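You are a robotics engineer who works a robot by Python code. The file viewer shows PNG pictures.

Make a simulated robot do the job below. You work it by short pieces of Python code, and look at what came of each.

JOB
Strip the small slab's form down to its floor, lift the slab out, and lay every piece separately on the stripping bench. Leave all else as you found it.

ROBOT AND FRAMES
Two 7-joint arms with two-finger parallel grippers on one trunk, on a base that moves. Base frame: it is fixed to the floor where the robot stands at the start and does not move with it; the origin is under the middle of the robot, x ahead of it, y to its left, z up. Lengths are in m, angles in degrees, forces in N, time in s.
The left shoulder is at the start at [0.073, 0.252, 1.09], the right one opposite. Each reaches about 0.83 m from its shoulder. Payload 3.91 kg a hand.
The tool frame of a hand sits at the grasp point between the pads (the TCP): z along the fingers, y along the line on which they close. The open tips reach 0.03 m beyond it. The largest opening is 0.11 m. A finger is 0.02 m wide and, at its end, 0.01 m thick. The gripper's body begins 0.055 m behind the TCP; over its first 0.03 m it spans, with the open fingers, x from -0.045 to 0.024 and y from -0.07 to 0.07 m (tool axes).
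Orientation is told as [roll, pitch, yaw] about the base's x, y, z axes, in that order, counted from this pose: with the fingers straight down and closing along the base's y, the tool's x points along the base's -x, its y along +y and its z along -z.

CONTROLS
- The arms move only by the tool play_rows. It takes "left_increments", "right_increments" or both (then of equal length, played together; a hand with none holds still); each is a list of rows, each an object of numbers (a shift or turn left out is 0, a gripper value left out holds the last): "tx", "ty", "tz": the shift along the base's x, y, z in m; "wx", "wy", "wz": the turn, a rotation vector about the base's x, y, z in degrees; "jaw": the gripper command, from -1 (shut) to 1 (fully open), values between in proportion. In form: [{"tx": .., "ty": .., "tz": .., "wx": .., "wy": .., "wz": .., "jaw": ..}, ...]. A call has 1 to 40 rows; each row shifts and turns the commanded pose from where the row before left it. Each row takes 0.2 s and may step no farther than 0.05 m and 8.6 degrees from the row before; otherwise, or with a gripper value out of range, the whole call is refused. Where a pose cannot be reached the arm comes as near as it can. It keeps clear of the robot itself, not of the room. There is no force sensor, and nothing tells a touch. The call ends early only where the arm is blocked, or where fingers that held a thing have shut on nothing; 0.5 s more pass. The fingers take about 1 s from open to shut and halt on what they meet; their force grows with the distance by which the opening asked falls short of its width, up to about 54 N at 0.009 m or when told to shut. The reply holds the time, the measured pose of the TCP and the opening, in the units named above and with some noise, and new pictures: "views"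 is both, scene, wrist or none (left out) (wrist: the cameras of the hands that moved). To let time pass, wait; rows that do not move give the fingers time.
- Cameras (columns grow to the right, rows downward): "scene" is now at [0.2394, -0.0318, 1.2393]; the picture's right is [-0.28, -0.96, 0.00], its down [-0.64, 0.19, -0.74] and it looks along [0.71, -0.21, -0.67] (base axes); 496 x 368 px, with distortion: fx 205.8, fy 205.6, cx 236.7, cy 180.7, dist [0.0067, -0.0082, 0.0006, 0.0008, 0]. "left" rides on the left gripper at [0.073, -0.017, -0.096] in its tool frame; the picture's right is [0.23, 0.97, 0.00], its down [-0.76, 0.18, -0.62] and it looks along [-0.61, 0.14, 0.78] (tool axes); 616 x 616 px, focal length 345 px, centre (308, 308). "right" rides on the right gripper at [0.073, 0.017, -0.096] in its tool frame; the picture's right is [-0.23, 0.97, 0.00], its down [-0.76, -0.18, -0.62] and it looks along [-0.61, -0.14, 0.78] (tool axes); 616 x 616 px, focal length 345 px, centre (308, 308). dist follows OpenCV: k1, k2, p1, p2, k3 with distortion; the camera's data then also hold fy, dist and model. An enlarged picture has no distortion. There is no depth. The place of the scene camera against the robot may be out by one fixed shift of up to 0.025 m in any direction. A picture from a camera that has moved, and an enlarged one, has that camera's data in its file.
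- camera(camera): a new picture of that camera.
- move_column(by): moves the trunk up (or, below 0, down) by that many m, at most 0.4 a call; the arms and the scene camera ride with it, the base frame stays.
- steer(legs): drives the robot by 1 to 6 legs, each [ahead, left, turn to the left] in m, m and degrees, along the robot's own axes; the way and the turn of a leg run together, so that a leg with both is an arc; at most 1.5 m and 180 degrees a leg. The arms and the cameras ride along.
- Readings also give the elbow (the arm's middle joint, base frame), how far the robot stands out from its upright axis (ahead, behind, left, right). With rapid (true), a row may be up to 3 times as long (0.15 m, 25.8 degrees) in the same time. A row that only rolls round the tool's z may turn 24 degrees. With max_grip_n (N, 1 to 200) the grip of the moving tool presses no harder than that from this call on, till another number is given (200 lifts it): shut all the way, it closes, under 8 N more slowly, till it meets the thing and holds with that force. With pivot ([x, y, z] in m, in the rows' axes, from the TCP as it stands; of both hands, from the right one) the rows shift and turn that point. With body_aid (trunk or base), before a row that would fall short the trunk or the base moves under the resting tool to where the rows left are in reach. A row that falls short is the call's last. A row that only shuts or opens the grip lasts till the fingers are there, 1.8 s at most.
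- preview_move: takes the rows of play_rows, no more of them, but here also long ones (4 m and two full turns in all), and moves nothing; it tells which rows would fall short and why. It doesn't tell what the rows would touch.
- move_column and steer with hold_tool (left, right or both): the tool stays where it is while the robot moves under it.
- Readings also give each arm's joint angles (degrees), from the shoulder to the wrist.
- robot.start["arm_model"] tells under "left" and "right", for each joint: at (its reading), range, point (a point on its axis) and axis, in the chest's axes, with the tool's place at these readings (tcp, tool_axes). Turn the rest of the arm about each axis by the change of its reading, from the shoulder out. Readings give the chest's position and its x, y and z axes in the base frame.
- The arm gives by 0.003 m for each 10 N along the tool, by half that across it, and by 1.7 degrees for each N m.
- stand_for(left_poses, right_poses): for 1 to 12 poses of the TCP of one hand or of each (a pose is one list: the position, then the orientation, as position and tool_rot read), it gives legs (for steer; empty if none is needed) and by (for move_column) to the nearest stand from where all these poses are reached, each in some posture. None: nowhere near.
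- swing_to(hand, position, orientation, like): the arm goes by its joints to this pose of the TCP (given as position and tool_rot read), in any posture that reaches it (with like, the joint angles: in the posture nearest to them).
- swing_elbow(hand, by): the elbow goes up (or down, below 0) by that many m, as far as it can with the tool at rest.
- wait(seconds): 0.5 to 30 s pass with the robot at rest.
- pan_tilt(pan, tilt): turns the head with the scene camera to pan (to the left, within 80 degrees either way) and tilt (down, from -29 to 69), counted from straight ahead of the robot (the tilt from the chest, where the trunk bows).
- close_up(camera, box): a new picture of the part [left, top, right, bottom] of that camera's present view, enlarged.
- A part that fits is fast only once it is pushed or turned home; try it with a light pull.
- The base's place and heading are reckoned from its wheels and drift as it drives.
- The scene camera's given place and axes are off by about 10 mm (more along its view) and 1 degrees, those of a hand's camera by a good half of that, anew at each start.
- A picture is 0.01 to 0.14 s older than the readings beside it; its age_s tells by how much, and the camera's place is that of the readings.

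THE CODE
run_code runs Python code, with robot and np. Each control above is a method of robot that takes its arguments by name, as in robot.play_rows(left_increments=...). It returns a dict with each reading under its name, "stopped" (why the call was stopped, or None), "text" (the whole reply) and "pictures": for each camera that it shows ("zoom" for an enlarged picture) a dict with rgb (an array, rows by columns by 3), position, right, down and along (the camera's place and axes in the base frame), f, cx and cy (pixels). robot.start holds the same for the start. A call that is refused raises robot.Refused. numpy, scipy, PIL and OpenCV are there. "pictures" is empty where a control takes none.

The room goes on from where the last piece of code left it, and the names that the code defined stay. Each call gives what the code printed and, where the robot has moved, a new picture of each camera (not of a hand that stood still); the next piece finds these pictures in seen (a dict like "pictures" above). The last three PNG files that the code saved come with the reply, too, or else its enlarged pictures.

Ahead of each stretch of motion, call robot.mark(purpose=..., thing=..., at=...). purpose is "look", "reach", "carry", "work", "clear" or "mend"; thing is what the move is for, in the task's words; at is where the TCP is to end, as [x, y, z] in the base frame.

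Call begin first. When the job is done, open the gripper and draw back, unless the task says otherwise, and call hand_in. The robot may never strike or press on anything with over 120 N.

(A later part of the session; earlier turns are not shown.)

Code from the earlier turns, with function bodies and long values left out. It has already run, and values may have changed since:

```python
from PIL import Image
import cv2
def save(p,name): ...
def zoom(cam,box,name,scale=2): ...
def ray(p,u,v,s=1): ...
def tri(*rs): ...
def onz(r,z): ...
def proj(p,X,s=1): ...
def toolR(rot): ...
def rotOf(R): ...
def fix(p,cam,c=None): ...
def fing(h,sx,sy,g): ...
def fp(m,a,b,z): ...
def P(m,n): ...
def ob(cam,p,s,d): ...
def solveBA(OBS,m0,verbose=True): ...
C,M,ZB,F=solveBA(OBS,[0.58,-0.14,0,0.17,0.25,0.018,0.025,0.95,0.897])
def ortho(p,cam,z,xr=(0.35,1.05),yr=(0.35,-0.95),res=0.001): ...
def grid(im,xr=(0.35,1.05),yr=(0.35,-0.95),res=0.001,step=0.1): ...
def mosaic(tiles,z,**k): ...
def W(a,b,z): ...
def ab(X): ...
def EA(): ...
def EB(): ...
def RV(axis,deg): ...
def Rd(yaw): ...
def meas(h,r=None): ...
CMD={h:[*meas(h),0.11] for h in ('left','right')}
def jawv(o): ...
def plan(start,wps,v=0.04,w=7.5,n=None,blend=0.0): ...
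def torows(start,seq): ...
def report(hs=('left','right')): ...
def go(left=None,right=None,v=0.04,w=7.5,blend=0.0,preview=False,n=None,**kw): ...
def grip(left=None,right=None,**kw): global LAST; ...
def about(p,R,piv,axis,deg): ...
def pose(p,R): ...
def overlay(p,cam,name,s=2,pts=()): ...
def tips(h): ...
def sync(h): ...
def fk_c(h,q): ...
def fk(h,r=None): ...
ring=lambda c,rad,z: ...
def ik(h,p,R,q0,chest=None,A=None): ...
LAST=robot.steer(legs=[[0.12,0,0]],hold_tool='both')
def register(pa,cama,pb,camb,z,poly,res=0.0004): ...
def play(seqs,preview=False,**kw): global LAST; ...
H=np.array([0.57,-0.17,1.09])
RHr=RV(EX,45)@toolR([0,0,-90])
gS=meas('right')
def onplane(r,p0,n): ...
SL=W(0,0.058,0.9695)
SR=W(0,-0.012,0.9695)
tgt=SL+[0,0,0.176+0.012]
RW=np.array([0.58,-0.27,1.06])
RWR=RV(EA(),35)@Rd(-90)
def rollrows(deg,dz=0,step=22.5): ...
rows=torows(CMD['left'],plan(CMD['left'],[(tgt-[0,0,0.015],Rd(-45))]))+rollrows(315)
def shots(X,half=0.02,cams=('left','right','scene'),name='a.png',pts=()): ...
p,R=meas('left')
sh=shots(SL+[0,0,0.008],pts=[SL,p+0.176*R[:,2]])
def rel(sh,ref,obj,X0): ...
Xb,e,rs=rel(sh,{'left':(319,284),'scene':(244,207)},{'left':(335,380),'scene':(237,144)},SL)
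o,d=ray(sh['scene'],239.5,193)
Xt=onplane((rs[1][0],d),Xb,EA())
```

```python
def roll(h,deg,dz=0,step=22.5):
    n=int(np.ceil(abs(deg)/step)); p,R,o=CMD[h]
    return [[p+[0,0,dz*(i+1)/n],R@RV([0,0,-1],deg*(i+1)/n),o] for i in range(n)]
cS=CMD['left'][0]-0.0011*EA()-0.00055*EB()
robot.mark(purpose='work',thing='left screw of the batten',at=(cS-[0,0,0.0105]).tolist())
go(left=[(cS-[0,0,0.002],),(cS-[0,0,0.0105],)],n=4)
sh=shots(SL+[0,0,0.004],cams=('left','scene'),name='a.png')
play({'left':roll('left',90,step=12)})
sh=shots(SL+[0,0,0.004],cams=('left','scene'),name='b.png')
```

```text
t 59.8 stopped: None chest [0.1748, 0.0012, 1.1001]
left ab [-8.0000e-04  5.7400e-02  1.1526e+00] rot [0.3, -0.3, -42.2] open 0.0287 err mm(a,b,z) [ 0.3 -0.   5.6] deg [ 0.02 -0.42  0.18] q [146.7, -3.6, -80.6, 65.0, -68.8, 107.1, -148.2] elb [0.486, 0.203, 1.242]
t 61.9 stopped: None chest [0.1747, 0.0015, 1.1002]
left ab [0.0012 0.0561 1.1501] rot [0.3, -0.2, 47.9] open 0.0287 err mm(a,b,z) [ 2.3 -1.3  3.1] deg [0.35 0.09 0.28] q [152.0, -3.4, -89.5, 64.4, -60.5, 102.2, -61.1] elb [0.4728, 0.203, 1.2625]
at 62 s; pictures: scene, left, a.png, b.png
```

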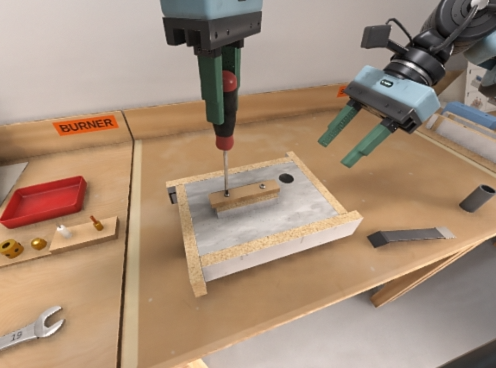

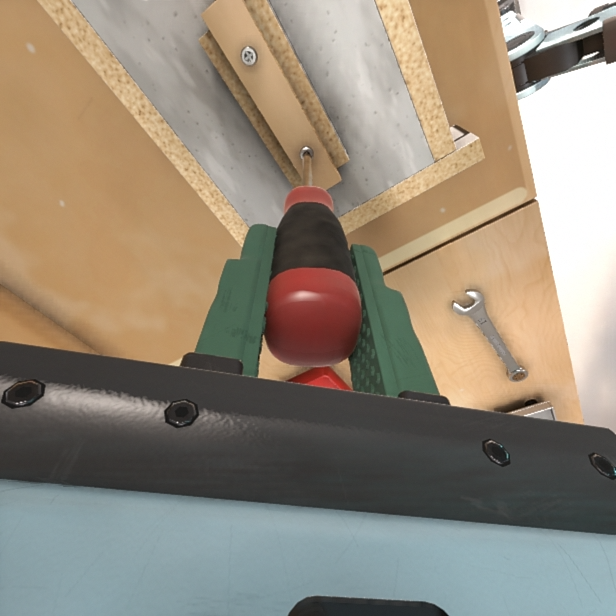

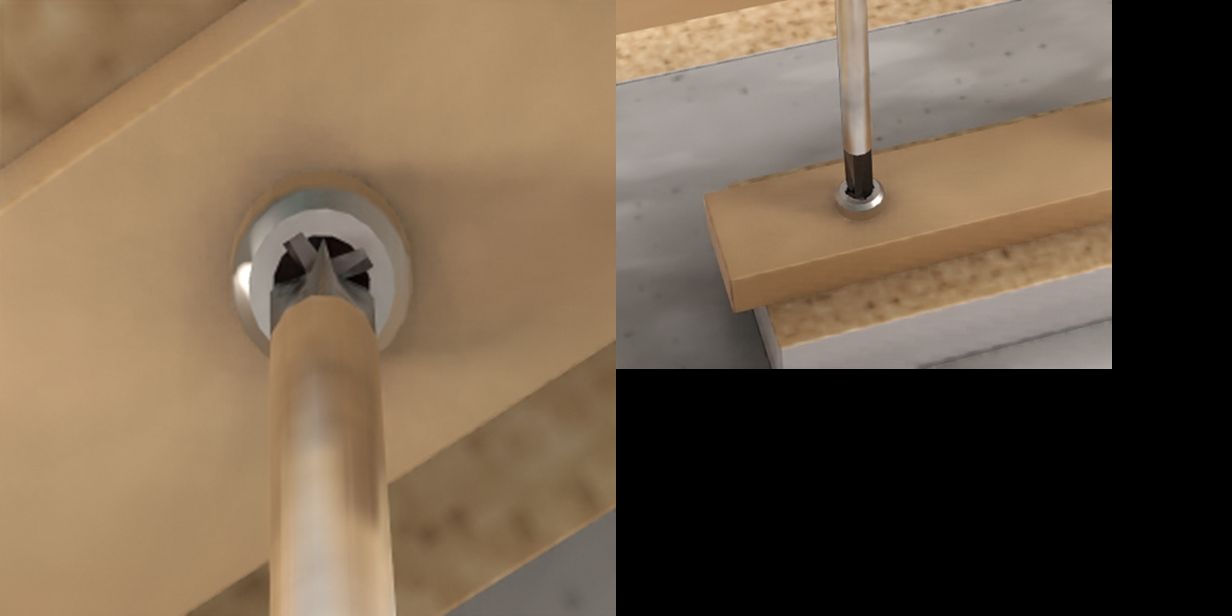

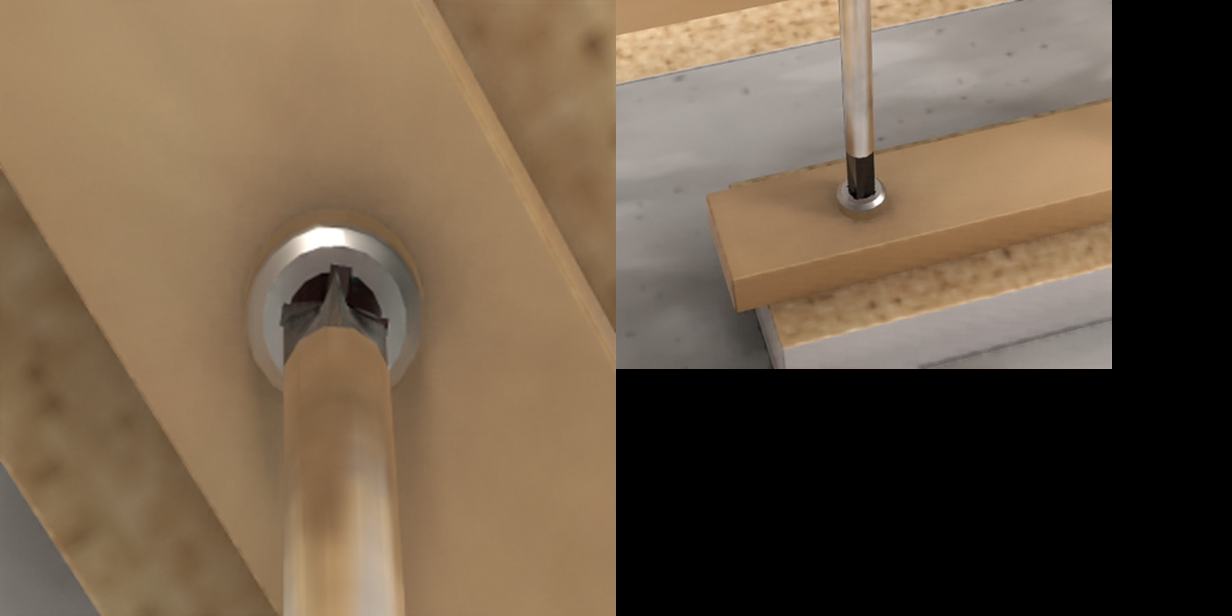

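```python
play({'left':roll('left',225,dz=0.0005)})
print(LAST['text'].split('\n')[11:13])
sh=shots(SL+[0,0,0.004],cams=('left','scene'),name='a.png')
```

```text
t 64.3 stopped: None chest [0.175, 0.001, 1.0997]
left ab [0.     0.0567 1.1511] rot [0.1, 0.2, -87.2] open 0.0287 err mm(a,b,z) [ 1.1 -0.7  3.6] deg [ 0.2  -0.09  0.18] q [167.1, -6.7, -113.9, 64.1, -36.6, 89.9, 153.0] elb [0.427, 0.1882, 1.3189]
["left joints allow a turn about the tool's z of: [340.0, 0.0]", 'trunk travel left (down, up): [-0.353, 0.161]']
at 64 s; pictures: scene, left, a.png
```

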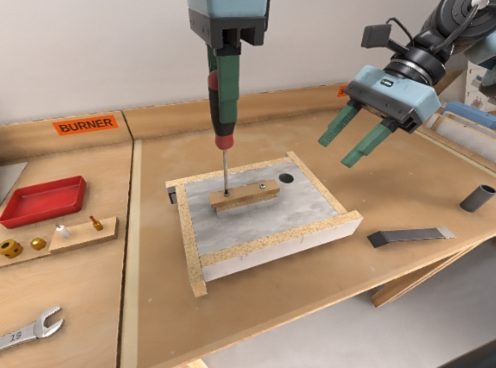

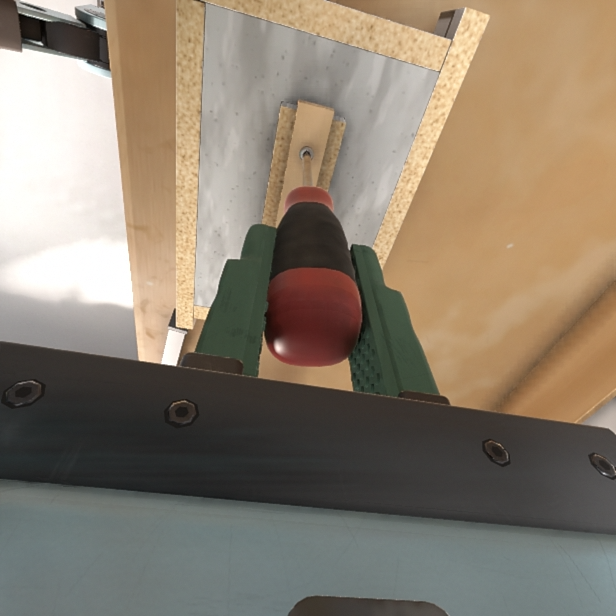

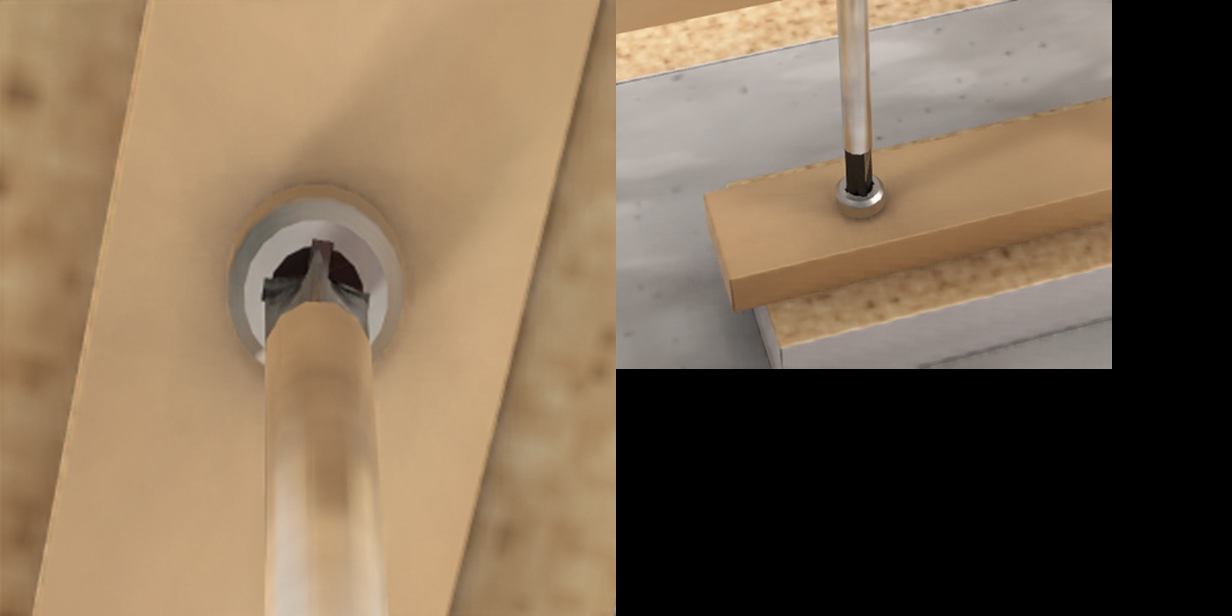

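```python
def stroke(rise=0.001,deg=276,lift=0.0095,h='left'):
    p,R,o=CMD[h]; n=12; seq=[[p+[0,0,lift*0.6],R,o],[p+[0,0,lift],R,o]]
    for i in range(n): seq.append([p+[0,0,lift],R@RV([0,0,-1],-deg*(i+1)/n),o])
    Rb=seq[-1][1]; seq+=[[p+[0,0,lift*0.45],Rb,o],[p.copy(),Rb,o]]
    for i in range(n): seq.append([p+[0,0,rise*(i+1)/n],R@RV([0,0,-1],-deg+deg*(i+1)/n),o])
    return play({h:seq})
def headshot(X):
    p=fix(robot.camera(camera='scene')['pictures']['scene'],'scene'); u,v=proj(p,X+[0,0,0.008])
    z=robot.close_up(camera='scene',box=[int(u-41),int(v-30),int(u+41),int(v+30)])['pictures']['zoom']; q=fix(z,'scene'); u,v=proj(q,X).astype(int)
    a=cv2.resize(z['rgb'][v-110:v+50,u-60:u+60],None,fx=3,fy=3,interpolation=cv2.INTER_CUBIC)
    b=robot.close_up(camera='left',box=[284,130,328,174])['pictures']['zoom']['rgb'][128:488,128:488]
    return np.vstack([a,b])
ims=[headshot(SL)]
for i in range(2):
    stroke(); ims.append(headshot(SL))
Image.fromarray(np.hstack(ims)).save('a.png')
```

```text
t 70.4 stopped: None chest [0.1762, 0.0007, 1.0997]
left ab [1.0000e-04 5.6800e-02 1.1515e+00] rot [0.0, -0.1, -87.3] open 0.0287 err mm(a,b,z) [ 1.2 -0.7  3. ] deg [-0.1  -0.    0.08] q [161.8, -4.5, -104.8, 64.4, -45.6, 93.7, 157.5] elb [0.4461, 0.1999, 1.2996]
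t 76.5 stopped: None chest [0.1762, 0.0008, 1.0998]
left ab [2.0000e-04 5.5800e-02 1.1541e+00] rot [-0.2, -0.1, -86.8] open 0.0287 err mm(a,b,z) [ 1.3 -1.7  4.6] deg [-0.11  0.19  0.58] q [163.0, -5.0, -107.0, 63.9, -43.3, 93.0, 156.6] elb [0.4398, 0.1944, 1.3059]
at 76 s; pictures: scene, a.png
```

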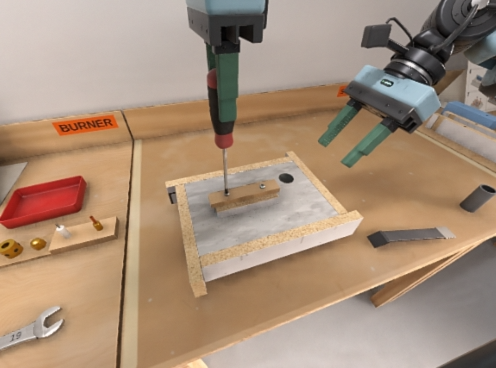

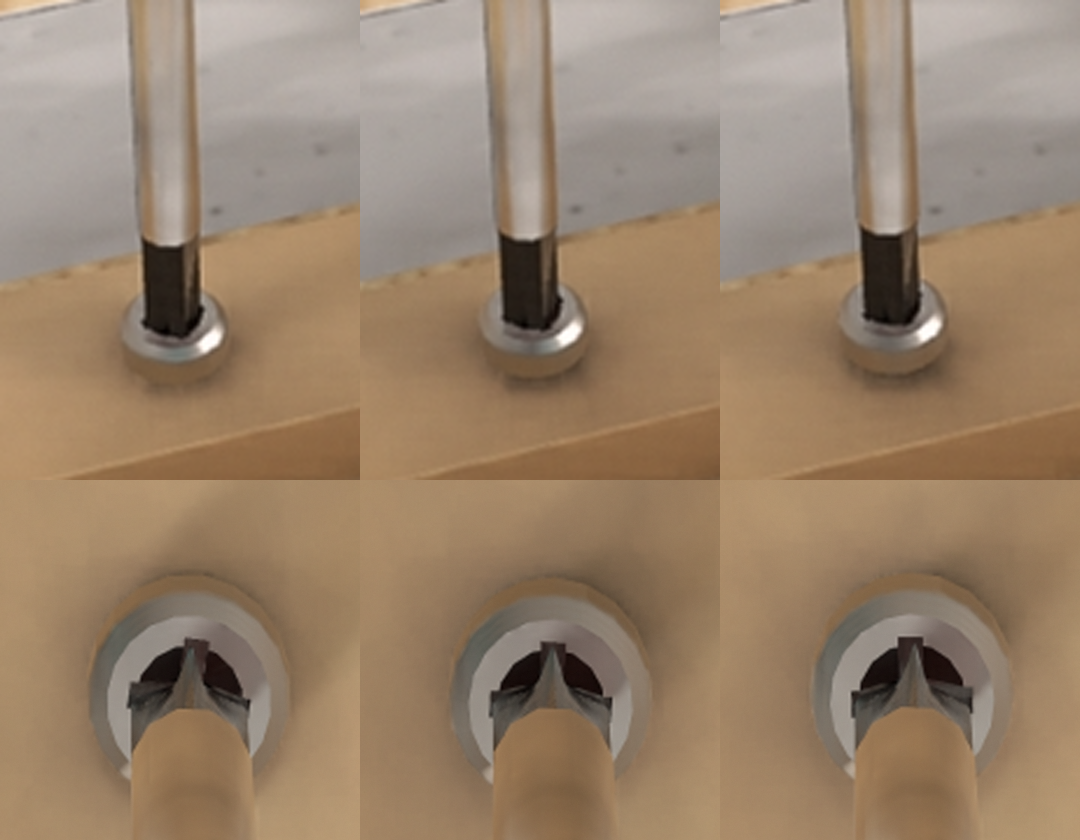

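```python
def match(a,b,box,m=25):
    x0,y0,x1,y1=box; g=lambda im:cv2.GaussianBlur(im.astype('f4'),(0,0),1.5)
    X0,Y0=max(0,x0-m),max(0,y0-m)
    r=cv2.matchTemplate(g(b)[Y0:min(480,y1+m),X0:x1+m],g(a)[y0:y1,x0:x1],cv2.TM_CCOEFF_NORMED); _,mx,_,(i,j)=cv2.minMaxLoc(r)
    dj=0
    if 0<j<r.shape[0]-1: dj=0.5*(r[j-1,i]-r[j+1,i])/(r[j-1,i]-2*r[j,i]+r[j+1,i])
    return np.array([i+X0-x0,j+dj+Y0-y0])
def headshot2(X):
    p=fix(robot.camera(camera='scene')['pictures']['scene'],'scene'); u,v=proj(p,X+[0,0,0.008])
    z=robot.close_up(camera='scene',box=[int(u-41),int(v-30),int(u+41),int(v+30)])['pictures']['zoom']; return z
def rise(a,b,y=0):
    h=match(a,b,(115,215-y,235,370-y)); r_=match(a,b,(225,90,335,270),m=20)
    return round(float(-(h-r_)[1]/7.5),2),h.round(1),r_.round(1)
print([rise(ims[i],ims[i+1]) for i in range(2)])
for i in range(3):
    stroke(0.0009); ims.append(headshot(SL)); rs=rise(ims[-2],ims[-1],6*(len(ims)-2)); print(rs)
    if rs[0]<0.55: break
Image.fromarray(np.hstack(ims[-4:])).save('a.png')
```

```text
[(0.69, array([-2. , -6.1]), array([-1. , -0.9])), (0.74, array([ 1. , -4.9]), array([0. , 0.6]))]
t 82.5 stopped: None chest [0.176, 0.0006, 1.0996]
left ab [-6.0000e-04  5.7900e-02  1.1531e+00] rot [0.3, -0.2, -87.1] open 0.0287 err mm(a,b,z) [0.5 0.5 2.7] deg [-0.19 -0.31  0.28] q [164.6, -5.2, -109.1, 64.5, -41.3, 91.7, 155.6] elb [0.4337, 0.1959, 1.3113]
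(0.71, array([ 1. , -6.4]), array([ 1. , -1.1]))
t 88.8 stopped: None chest [0.1755, 0.0021, 1.0993]
left ab [-1.0000e-03  5.7100e-02  1.1546e+00] rot [0.2, 0.0, -86.7] open 0.0287 err mm(a,b,z) [ 0.1 -0.4  3.3] deg [ 0.01 -0.2   0.68] q [161.4, -4.4, -103.4, 64.2, -46.8, 94.6, 158.7] elb [0.4473, 0.1985, 1.2987]
(0.73, array([ 1. , -4.2]), array([0. , 1.2]))
t 94.8 stopped: None chest [0.1752, 0.002, 1.099]
left ab [2.0000e-04 5.5900e-02 1.1558e+00] rot [0.3, -0.1, -87.1] open 0.0287 err mm(a,b,z) [ 1.3 -1.6  3.6] deg [-0.09 -0.3   0.28] q [162.7, -4.8, -105.6, 64.0, -44.6, 93.7, 157.3] elb [0.443, 0.1957, 1.3031]
(0.71, array([-2. , -5.2]), array([-2. ,  0.1]))
at 95 s; pictures: scene, a.png
```

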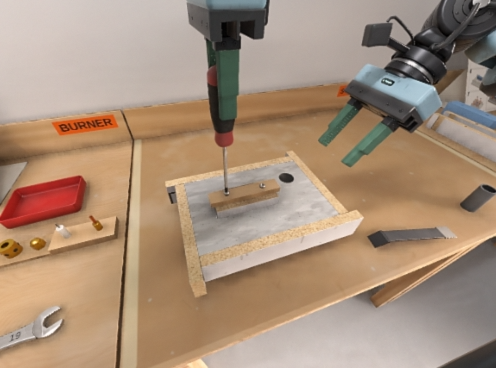

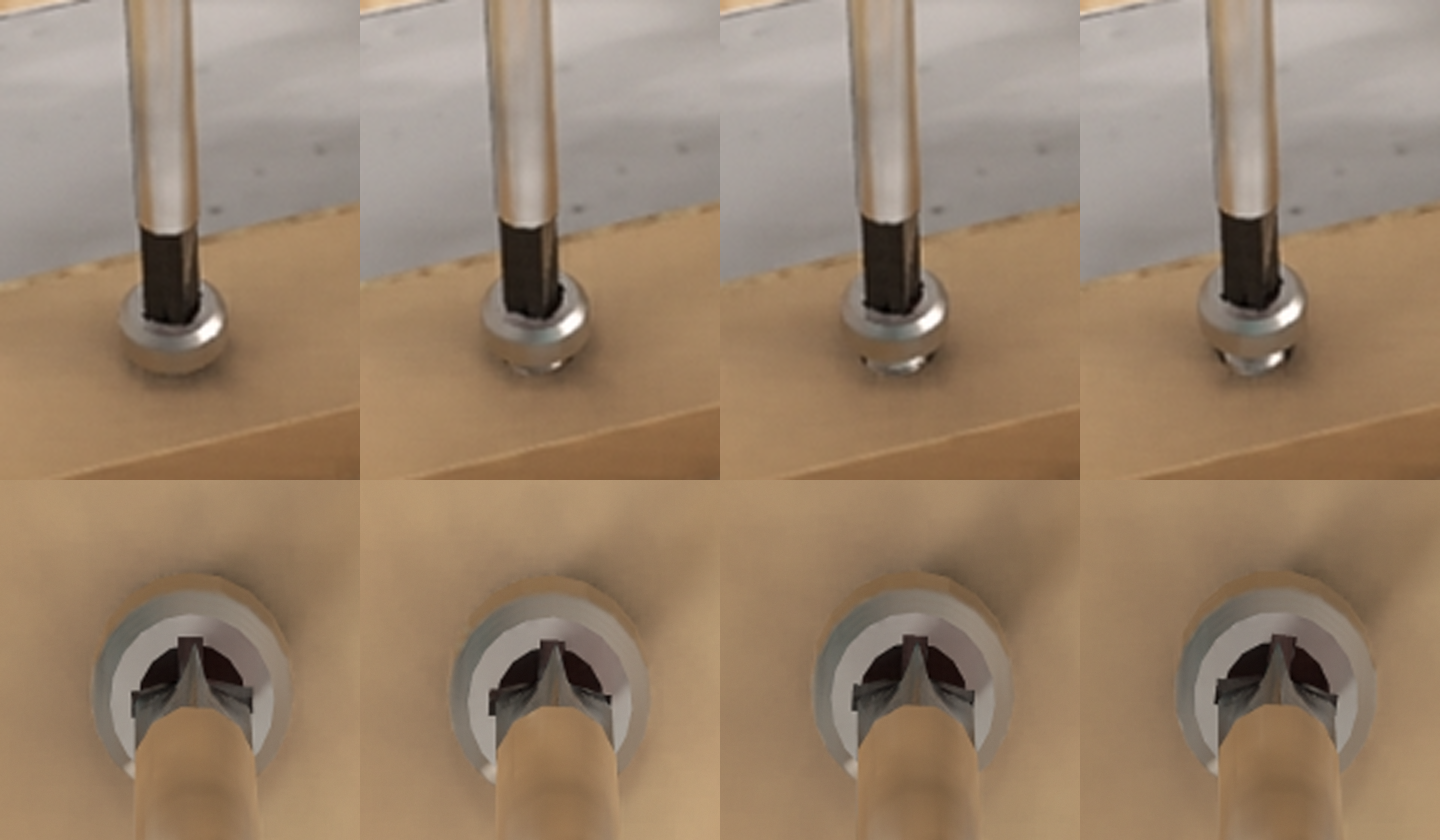

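```python
for i in range(6):
    stroke(0.00075); ims.append(headshot(SL)); rs=rise(ims[-2],ims[-1],int(5.5*(len(ims)-2))); print(rs)
    if rs[0]<0.55: break
Image.fromarray(np.hstack(ims[-4:])).save('a.png')
```

```text
t 101.2 stopped: None chest [0.1756, 0.0009, 1.1013]
left ab [4.000e-04 5.710e-02 1.155e+00] rot [-0.2, 0.0, -87.2] open 0.0287 err mm(a,b,z) [ 1.5 -0.4  2.1] deg [-0.01  0.2   0.18] q [163.7, -5.2, -107.8, 63.8, -42.4, 92.7, 155.9] elb [0.437, 0.1965, 1.31]
(0.61, array([-4. , -4.3]), array([2. , 0.2]))
t 107.6 stopped: None chest [0.1765, 0.0015, 1.1004]
left ab [3.0000e-04 5.6000e-02 1.1565e+00] rot [0.0, -0.2, -87.2] open 0.0287 err mm(a,b,z) [ 1.4 -1.5  2.8] deg [-0.2  -0.01  0.18] q [165.5, -5.9, -110.5, 63.4, -39.5, 91.8, 154.3] elb [0.4303, 0.1922, 1.3136]
(0.53, array([ 4. , -5.6]), array([-2. , -1.6]))
at 108 s; pictures: scene, a.png
```

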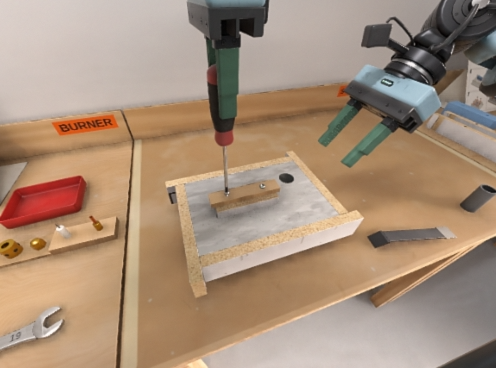

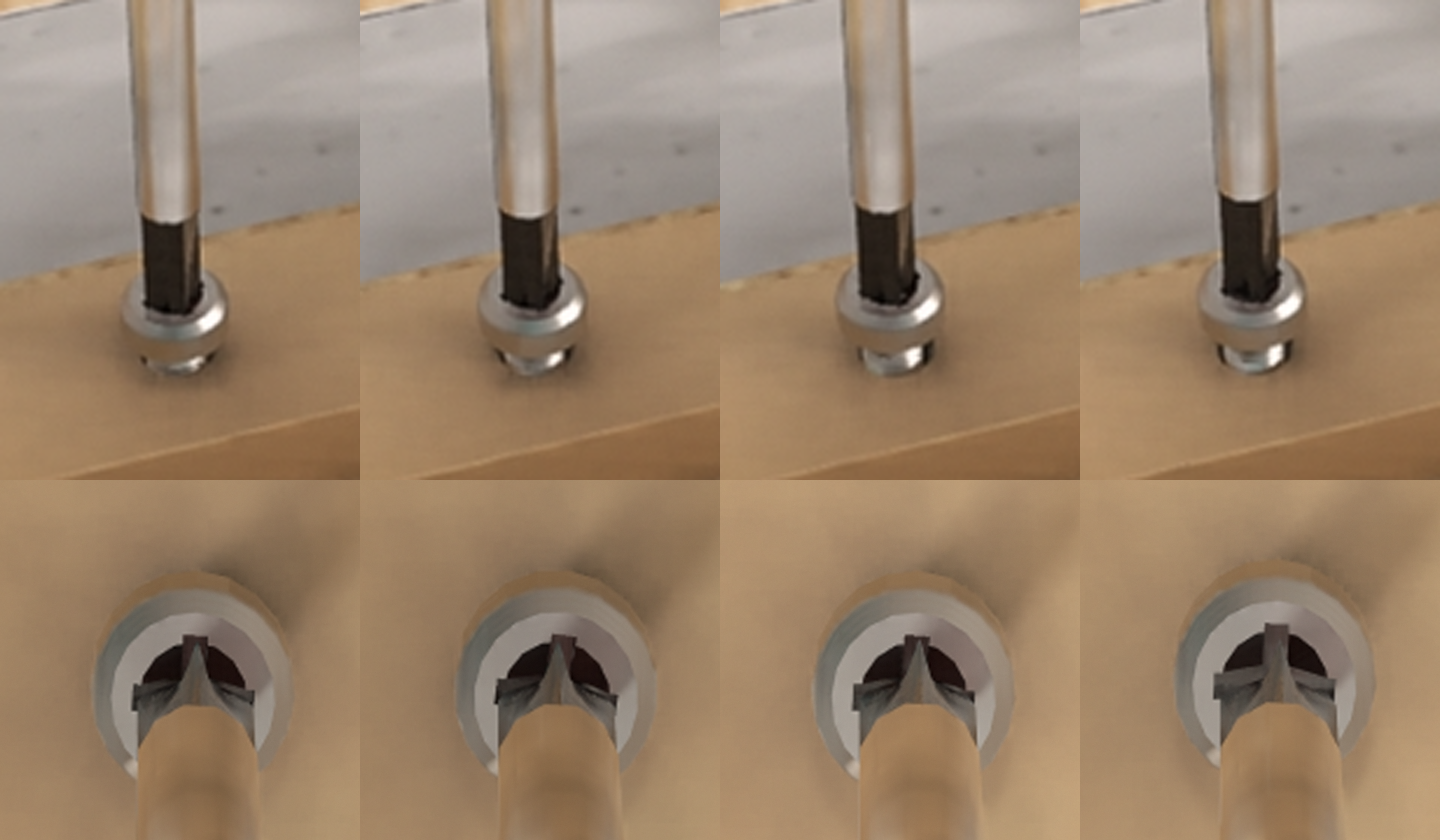

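```python
p0,R0_,o=CMD['left']
cR=cS-0.070*EB()+0.0003*EA(); cR[2]=1.1575
def hop(p0,R,o,p1,deg,lift=0.011,n=14):
    seq=[[p0+[0,0,lift*0.6],R,o],[p0+[0,0,lift],R,o]]
    top=p0+[0,0,lift]; end=np.r_[p1[:2],top[2]]
    m=4
    for i in range(m): seq.append([top+(end-top)*[0.17,0.5,0.83,1][i],R@RV([0,0,-1],-8*(i+1)),o])
    rest=deg-32; k=int(np.ceil(rest/23))
    for i in range(k): seq.append([end,R@RV([0,0,-1],-32-rest*(i+1)/k),o])
    seq.append([p1,seq[-1][1],o]); return seq
seq=hop(p0,R0_,o,cR,300)
test=seq+[[cR-[0,0,0.011],seq[-1][1]@RV([0,0,-1],d),o] for d in np.linspace(0,290,14)]
play({'left':test},preview=True)
robot.mark(purpose='reach',thing='right screw of the batten',at=cR.tolist())
play({'left':seq})
sh=shots(SR+[0,0,0.008],cams=('left','scene','right'),pts=[SR])
```

```text
left hand would fall short: row 4, 5, 6, 7, 8, 9, 10, 11, 12, 13, 14, 15, 16, 17, 18, 19, 20, 21, 22, 23, 24, 25, 26, 27, 28, 29, 30, 31, 32, 33 (row 4: the arm would meet the robot's body; short by 0.022 m and 8.0 degrees; no clear posture reaches the last pose from here; it does with the base 0.0 m ahead and -0.1 to the left; it does with the tool turned by [-12.0, -9.0, 0.0] degrees about the base axes; with body_aid the robot looks for a place from which the rows are in reach)
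Traceback (most recent call last):
  File "code46", line 16, in <module>
    play({'left':seq})
    ~~~~^^^^^^^^^^^^^^
  File "code22", line 8, in play
    if 'every row is in reach' not in r['text'] and 'body_aid' not in kw: raise RuntimeError(r['text'])
                                                                          ^^^^^^^^^^^^^^^^^^^^^^^^^^^^^
RuntimeError: left hand would fall short: row 4, 5, 6, 7, 8, 9, 10, 11, 12, 13, 14, 15, 16, 17, 18, 19 (row 4: the arm would meet the robot's body; short by 0.022 m and 8.0 degrees; no clear posture reaches the last pose from here; it does with the base 0.0 m ahead and -0.1 to the left; it does with the tool turned by [-27.0, 14.0, 0.0] degrees about the base axes; with body_aid the robot looks for a place from which the rows are in reach)
at 108 s; pictures: scene
```

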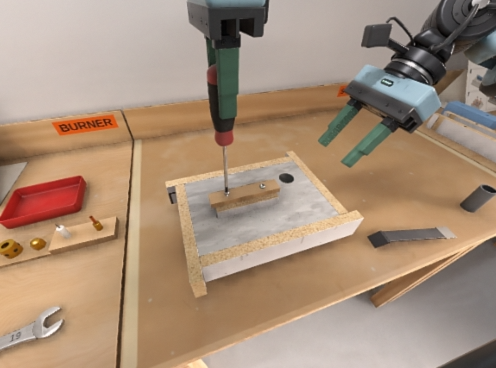

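```python
p0,R0_,o=CMD['left']
seq=[[p0+[0,0,0.006],R0_,o],[p0+[0,0,0.011],R0_,o]]+[[p0+[0,0,0.011],R0_@RV([0,0,-1],-296*(i+1)/13),o] for i in range(13)]
play({'left':seq})
lA=robot.camera(camera='left')['pictures']['left']
LAST=robot.steer(legs=[[0.003,-0.07,0]]); report()
lB=robot.camera(camera='left')['pictures']['left']
new=register(lA,'left',lB,'left',0.9385,[W(-0.1,-0.1,0),W(-0.1,0.145,0),W(-0.035,0.145,0),W(-0.035,-0.1,0)])
def reframe(new):
    global M
    Mold=M.copy(); M=M.copy(); M[:3]=new; return Mold
SDab=ab(gS[0]); SDyaw=rotOf(gS[1])[2]-np.degrees(M[2]); M1=reframe(new)
SL=W(0,0.058,0.9695); SR=W(0,-0.012,0.9695)
sync('left'); sync('right')
sh=shots(SR+[0,0,0.012],cams=('left','scene'),pts=[SR])
```

```text
t 111.1 stopped: None chest [0.1761, 0.0008, 1.0976]
left ab [4.0000e-04 5.7400e-02 1.1674e+00] rot [0.6, 0.1, -23.1] open 0.0287 err mm(a,b,z) [ 1.5 -0.1  2.7] deg [ 0.59 -0.14  0.28] q [148.8, -5.0, -80.3, 61.2, -67.9, 109.1, -130.8] elb [0.4814, 0.1944, 1.248]
t 112.7 stopped: None chest [0.1785, -0.0675, 1.0986]
left ab [-1.0000e-04 -1.2000e-02  1.1675e+00] rot [0.3, 0.0, -22.9] open 0.0287 err mm(a,b,z) [  1.  -69.4   2.8] deg [ 0.28 -0.12  0.48] q [148.7, -5.0, -80.2, 61.2, -67.9, 109.0, -130.7] elb [0.483, 0.1261, 1.2489]
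right ab [-0.0246 -0.2112  1.0602] rot [-0.1, 34.9, -87.4] open 0.0521 err mm(a,b,z) [ -0.7 -68.    0.2] deg [-0.1   0.08  0.04] q [-33.0, 112.4, 79.9, 107.0, -48.6, 79.3, -52.7] elb [0.3373, -0.6164, 1.1538]
cc 0.9866880290739436 shift mm [  7.1 -50.4] dyaw 0.05987925
at 113 s; pictures: scene, right, left, a.png
```

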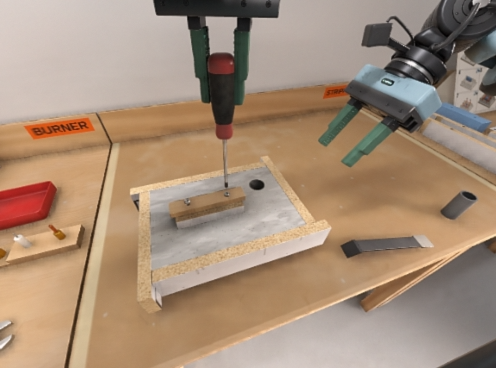

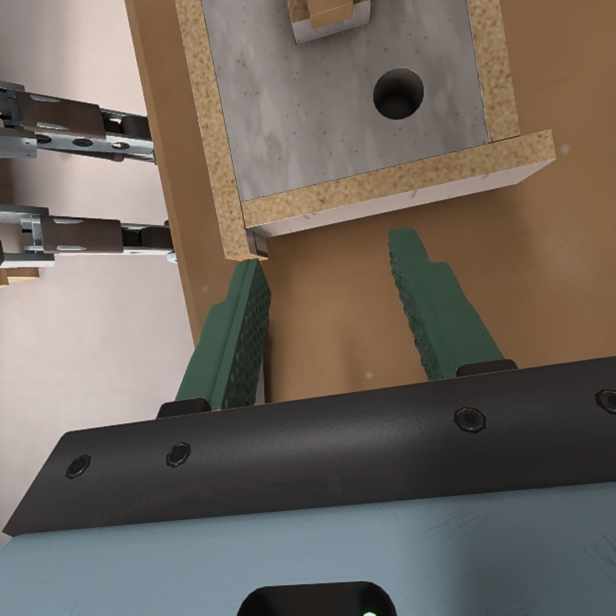

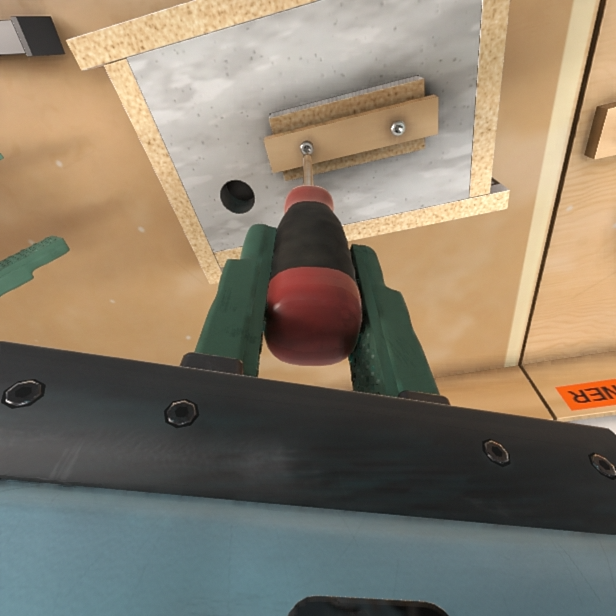

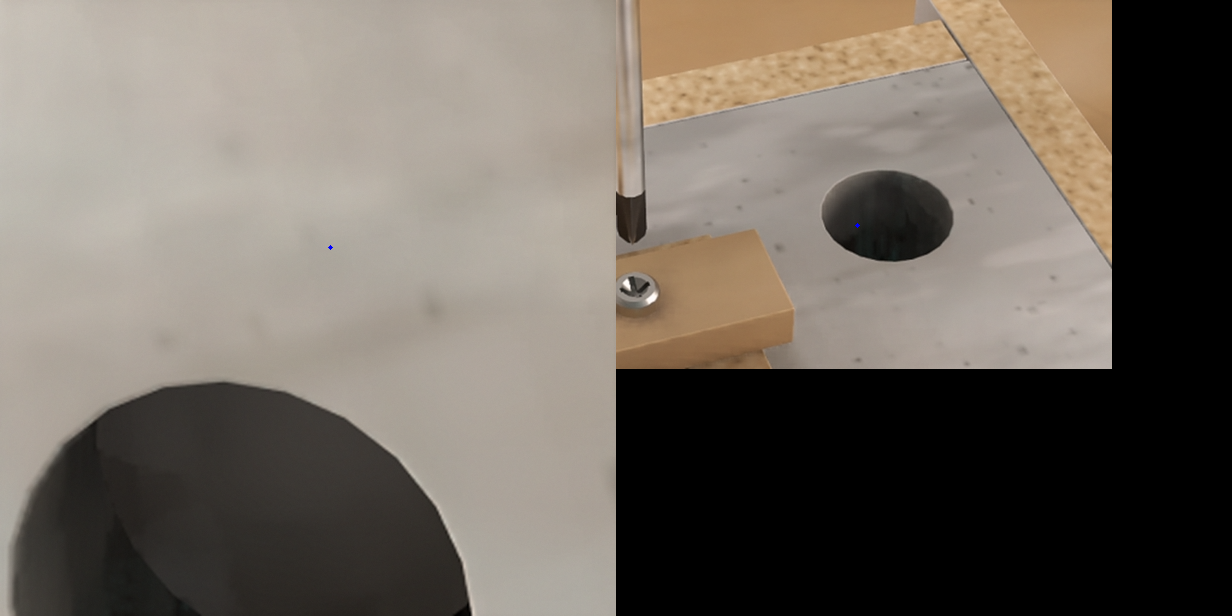

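```python
M=M1.copy()
new=register(lA,'left',lB,'left',0.9385,[W(-0.06,0.105,0),W(-0.06,0.146,0),W(0.1,0.146,0),W(0.1,0.105,0)])
```

```text
cc 0.7247265797846512 shift mm [1.  1.7] dyaw -0.00031479524
at 113 s; pictures: none, as the robot has not moved
```

```python
if np.linalg.norm(new[:2]-M[:2])<0.006: reframe(new)
SL=W(0,0.058,0.9695); SR=W(0,-0.012,0.9695)
sh=shots(SR+[0,0,0.012],cams=('left','scene'),pts=[SR])
```

```text
at 113 s; pictures: a.png
```

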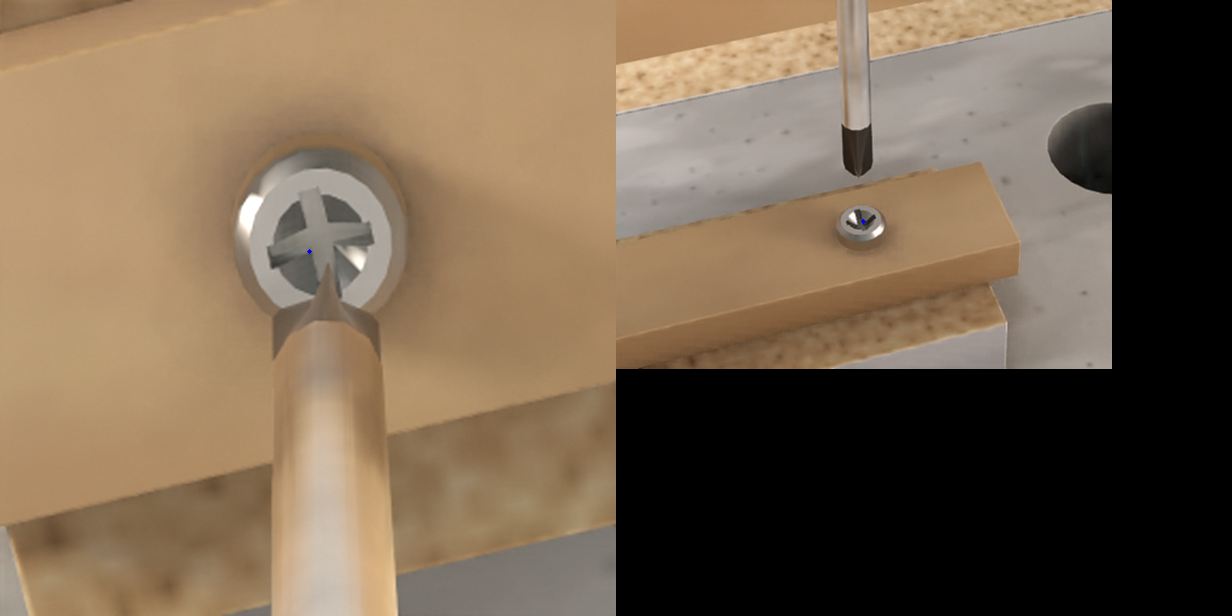

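```python
Xb,e,rs=rel(sh,{'left':(321,244),'scene':(245,220)},{'left':(327,368),'scene':(240.5,123)},SR)
d=Xb-SR; print(d*1000,e)
assert np.linalg.norm(d[:2])<0.004
h_=d[2]-0.0148
c=CMD['left'][0]-np.r_[d[:2],0]
seat=c-[0,0,h_+0.0045+0.003]
robot.mark(purpose='work',thing='right screw of the batten',at=seat.tolist())
s1_=plan(CMD['left'],[(c-[0,0,h_-0.004],),(seat,)],n=4)
R_=s1_[-1][1]
play({'left':s1_+[[seat+[0,0,0.00075*(i+1)/13],R_@RV([0,0,-1],296*(i+1)/13),0] for i in range(13)]})
ims=[headshot(SR)]
Image.fromarray(ims[0]).save('a.png')
```

```text
[-0.43550145  0.15370234 29.3       ] [0.0, 0.0]
t 116.5 stopped: None chest [0.1777, -0.0665, 1.0985]
left ab [-0.0014 -0.0125  1.1512] rot [-0.3, -0.2, -87.0] open 0.0287 err mm(a,b,z) [-0.6  1.3  5. ] deg [-0.49  0.41 -0.1 ] q [167.4, -6.7, -114.5, 63.9, -35.5, 89.7, 152.5] elb [0.4278, 0.1179, 1.3191]
at 117 s; pictures: scene, left, a.png
```

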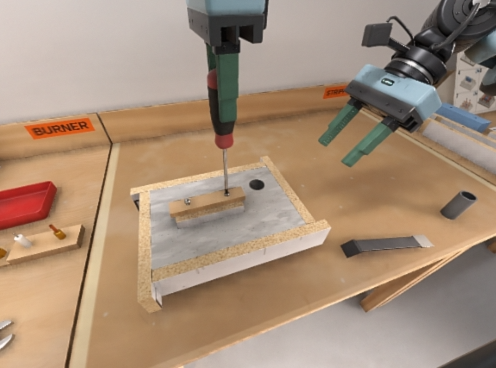

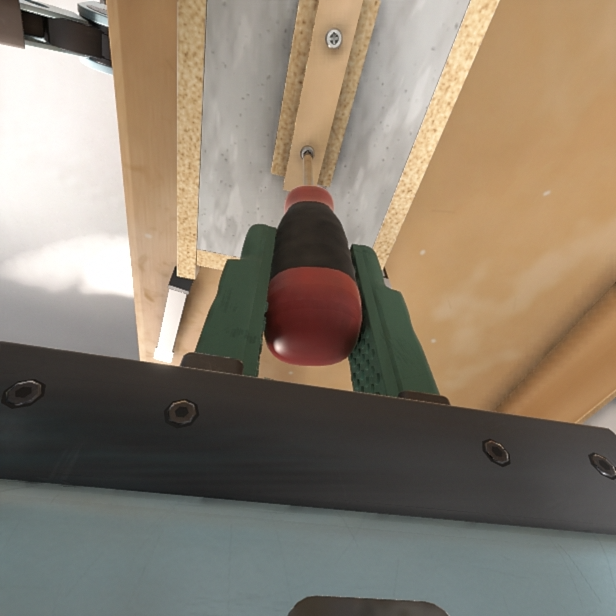

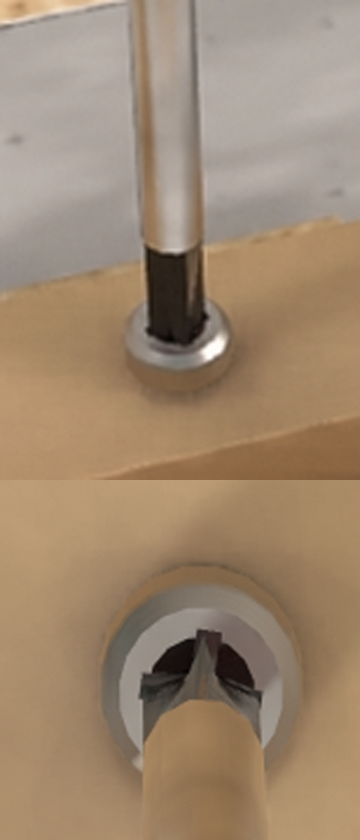

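```python
for i in range(6):
    stroke(0.00085,lift=0.011); ims.append(headshot(SR)); rs=rise(ims[-2],ims[-1],int(5.5*(len(ims)-2))-8); print(rs)
    if rs[0]<0.4: break
Image.fromarray(np.hstack(ims[-4:])).save('a.png')
z=zoom('scene',[165,175,250,230],'b.png')
```

```text
t 122.5 stopped: None chest [0.1778, -0.0664, 1.0985]
left ab [-4.0000e-04 -1.3300e-02  1.1521e+00] rot [-0.2, -0.3, -87.1] open 0.0287 err mm(a,b,z) [0.4 0.4 5. ] deg [-0.59  0.3  -0.2 ] q [162.2, -4.7, -105.4, 64.0, -44.7, 93.5, 157.1] elb [0.4471, 0.1274, 1.3029]
(0.76, array([-1. , -5.5]), array([0. , 0.2]))
t 128.6 stopped: None chest [0.1779, -0.0665, 1.0983]
left ab [-0.0012 -0.0129  1.1532] rot [-0.3, -0.2, -87.1] open 0.0287 err mm(a,b,z) [-0.4  0.9  5.2] deg [-0.49  0.41 -0.2 ] q [162.9, -5.0, -106.5, 63.7, -43.6, 93.3, 156.5] elb [0.443, 0.1313, 1.3056]
(0.6, array([ 0. , -5.3]), array([ 1. , -0.8]))
t 134.9 stopped: None chest [0.1781, -0.0664, 1.0985]
left ab [-0.0013 -0.0136  1.1538] rot [-0.1, -0.1, -86.8] open 0.0287 err mm(a,b,z) [-0.5  0.2  5. ] deg [-0.38  0.21  0.1 ] q [165.1, -5.8, -110.0, 63.7, -40.1, 91.8, 155.1] elb [0.4386, 0.1219, 1.3129]
(0.65, array([-1. , -3.7]), array([-2. ,  1.1]))
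t 140.9 stopped: None chest [0.1788, -0.0666, 1.0989]
left ab [-4.0000e-04 -1.3000e-02  1.1544e+00] rot [-0.2, 0.0, -86.9] open 0.0287 err mm(a,b,z) [0.4 0.7 4.8] deg [-0.29  0.32  0.  ] q [161.3, -4.7, -103.8, 63.6, -46.3, 94.7, 158.0] elb [0.4478, 0.1296, 1.3015]
(0.65, array([ 0. , -4.8]), array([2. , 0.1]))
t 147.2 stopped: None chest [0.1785, -0.0664, 1.0981]
left ab [-1.1000e-03 -1.4200e-02  1.1552e+00] rot [-0.3, 0.0, -86.9] open 0.0287 err mm(a,b,z) [-0.4 -0.4  4.7] deg [-0.29  0.42  0.  ] q [162.9, -5.3, -106.3, 62.9, -43.6, 93.9, 156.6] elb [0.4448, 0.1271, 1.3026]
(0.74, array([ 0. , -6.8]), array([ 1. , -1.2]))
t 153.2 stopped: None chest [0.1786, -0.0666, 1.0976]
left ab [-0.0013 -0.0137  1.1557] rot [-0.2, -0.2, -86.4] open 0.0287 err mm(a,b,z) [-0.5  0.1  4.3] deg [-0.49  0.3   0.5 ] q [163.9, -5.4, -107.6, 63.2, -42.3, 93.2, 156.5] elb [0.4436, 0.1263, 1.3052]
(0.7, array([-3. , -4.3]), array([-1.,  1.]))
at 153 s; pictures: scene, left, a.png, b.png
```

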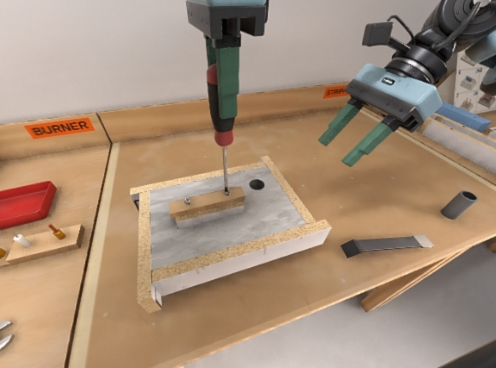

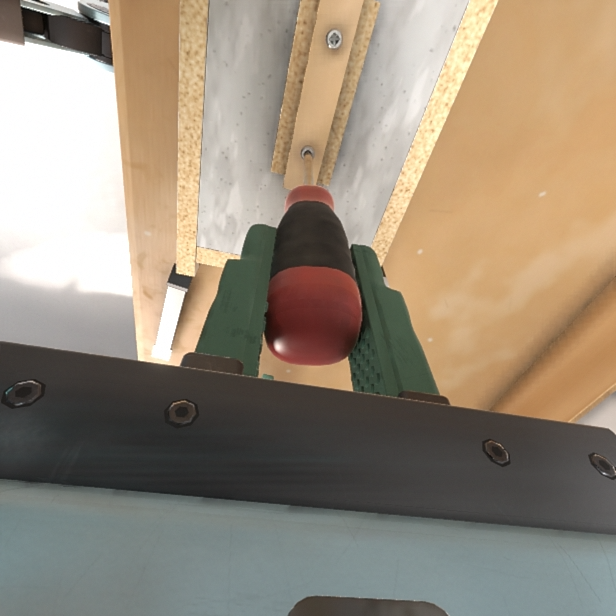

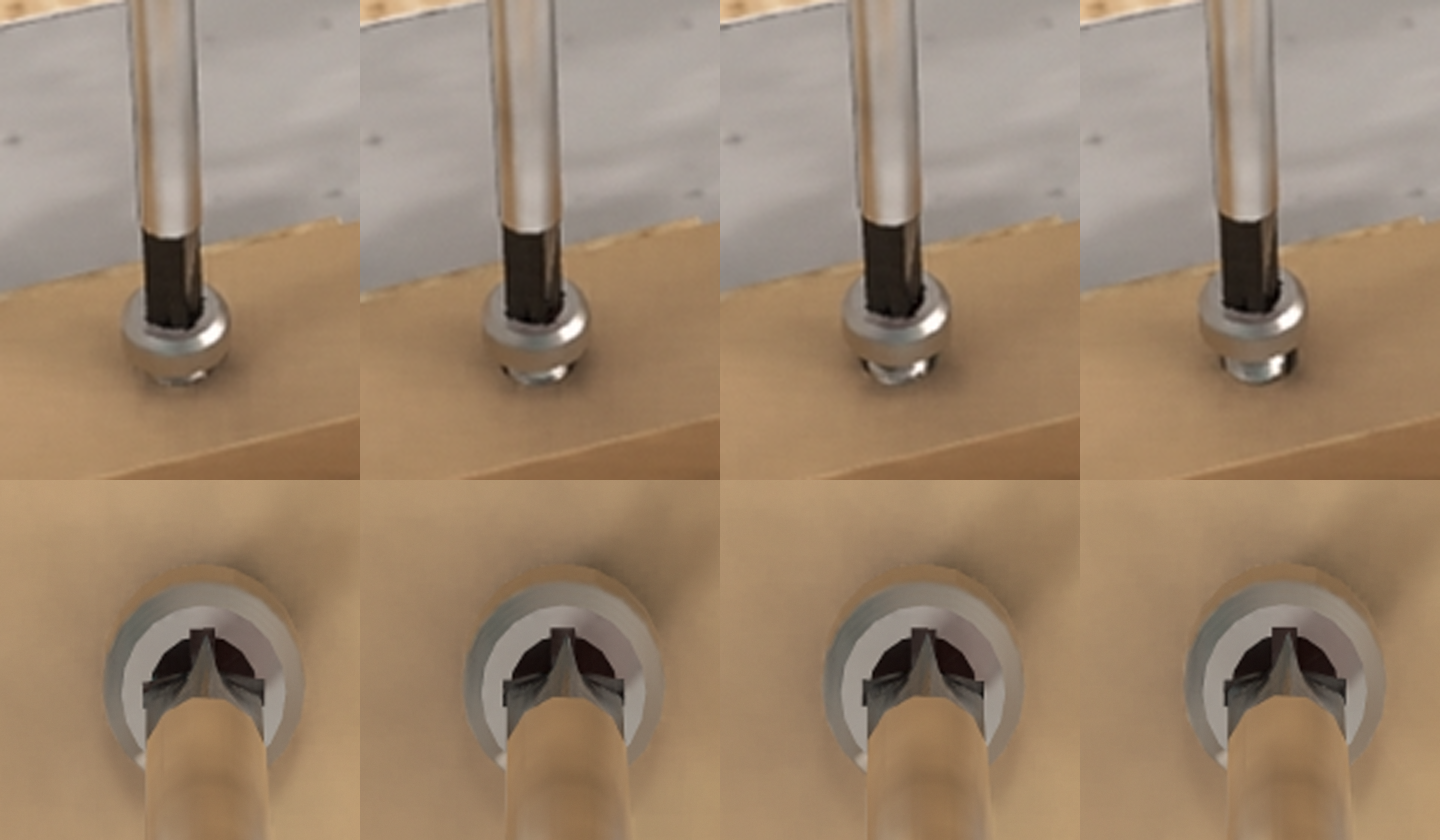

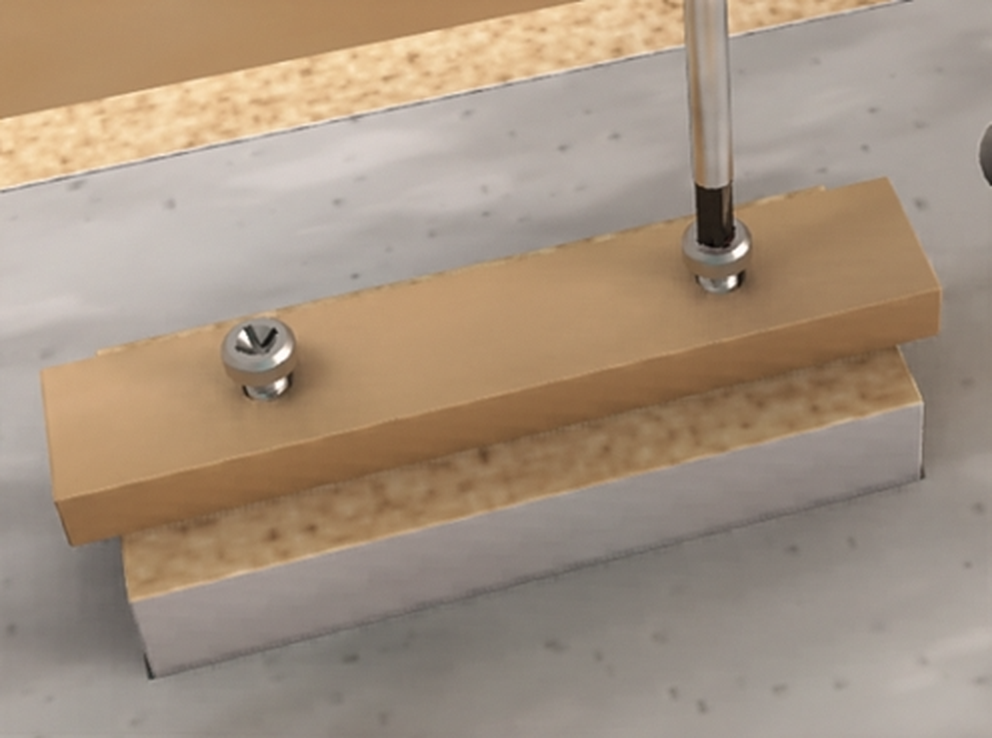

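```python
for i in range(3):
    stroke(0.0005,lift=0.011); ims.append(headshot(SR)); rs=rise(ims[-2],ims[-1],int(5.5*(len(ims)-2))-8); print(rs)
    if rs[0]<0.5: break
Image.fromarray(np.hstack(ims[-4:])).save('a.png')
z=zoom('scene',[165,175,250,230],'b.png')
```

```text
t 159.5 stopped: None chest [0.1782, -0.0673, 1.0993]
left ab [-7.000e-04 -1.330e-02  1.157e+00] rot [-0.3, -0.3, -86.4] open 0.0287 err mm(a,b,z) [0.1 0.5 5.1] deg [-0.59  0.4   0.5 ] q [165.3, -5.8, -110.4, 63.4, -39.5, 91.8, 155.1] elb [0.4384, 0.1219, 1.3118]
(-0.13, array([-2. ,  1.2]), array([-2. ,  0.2]))
at 159 s; pictures: scene, a.png, b.png
```

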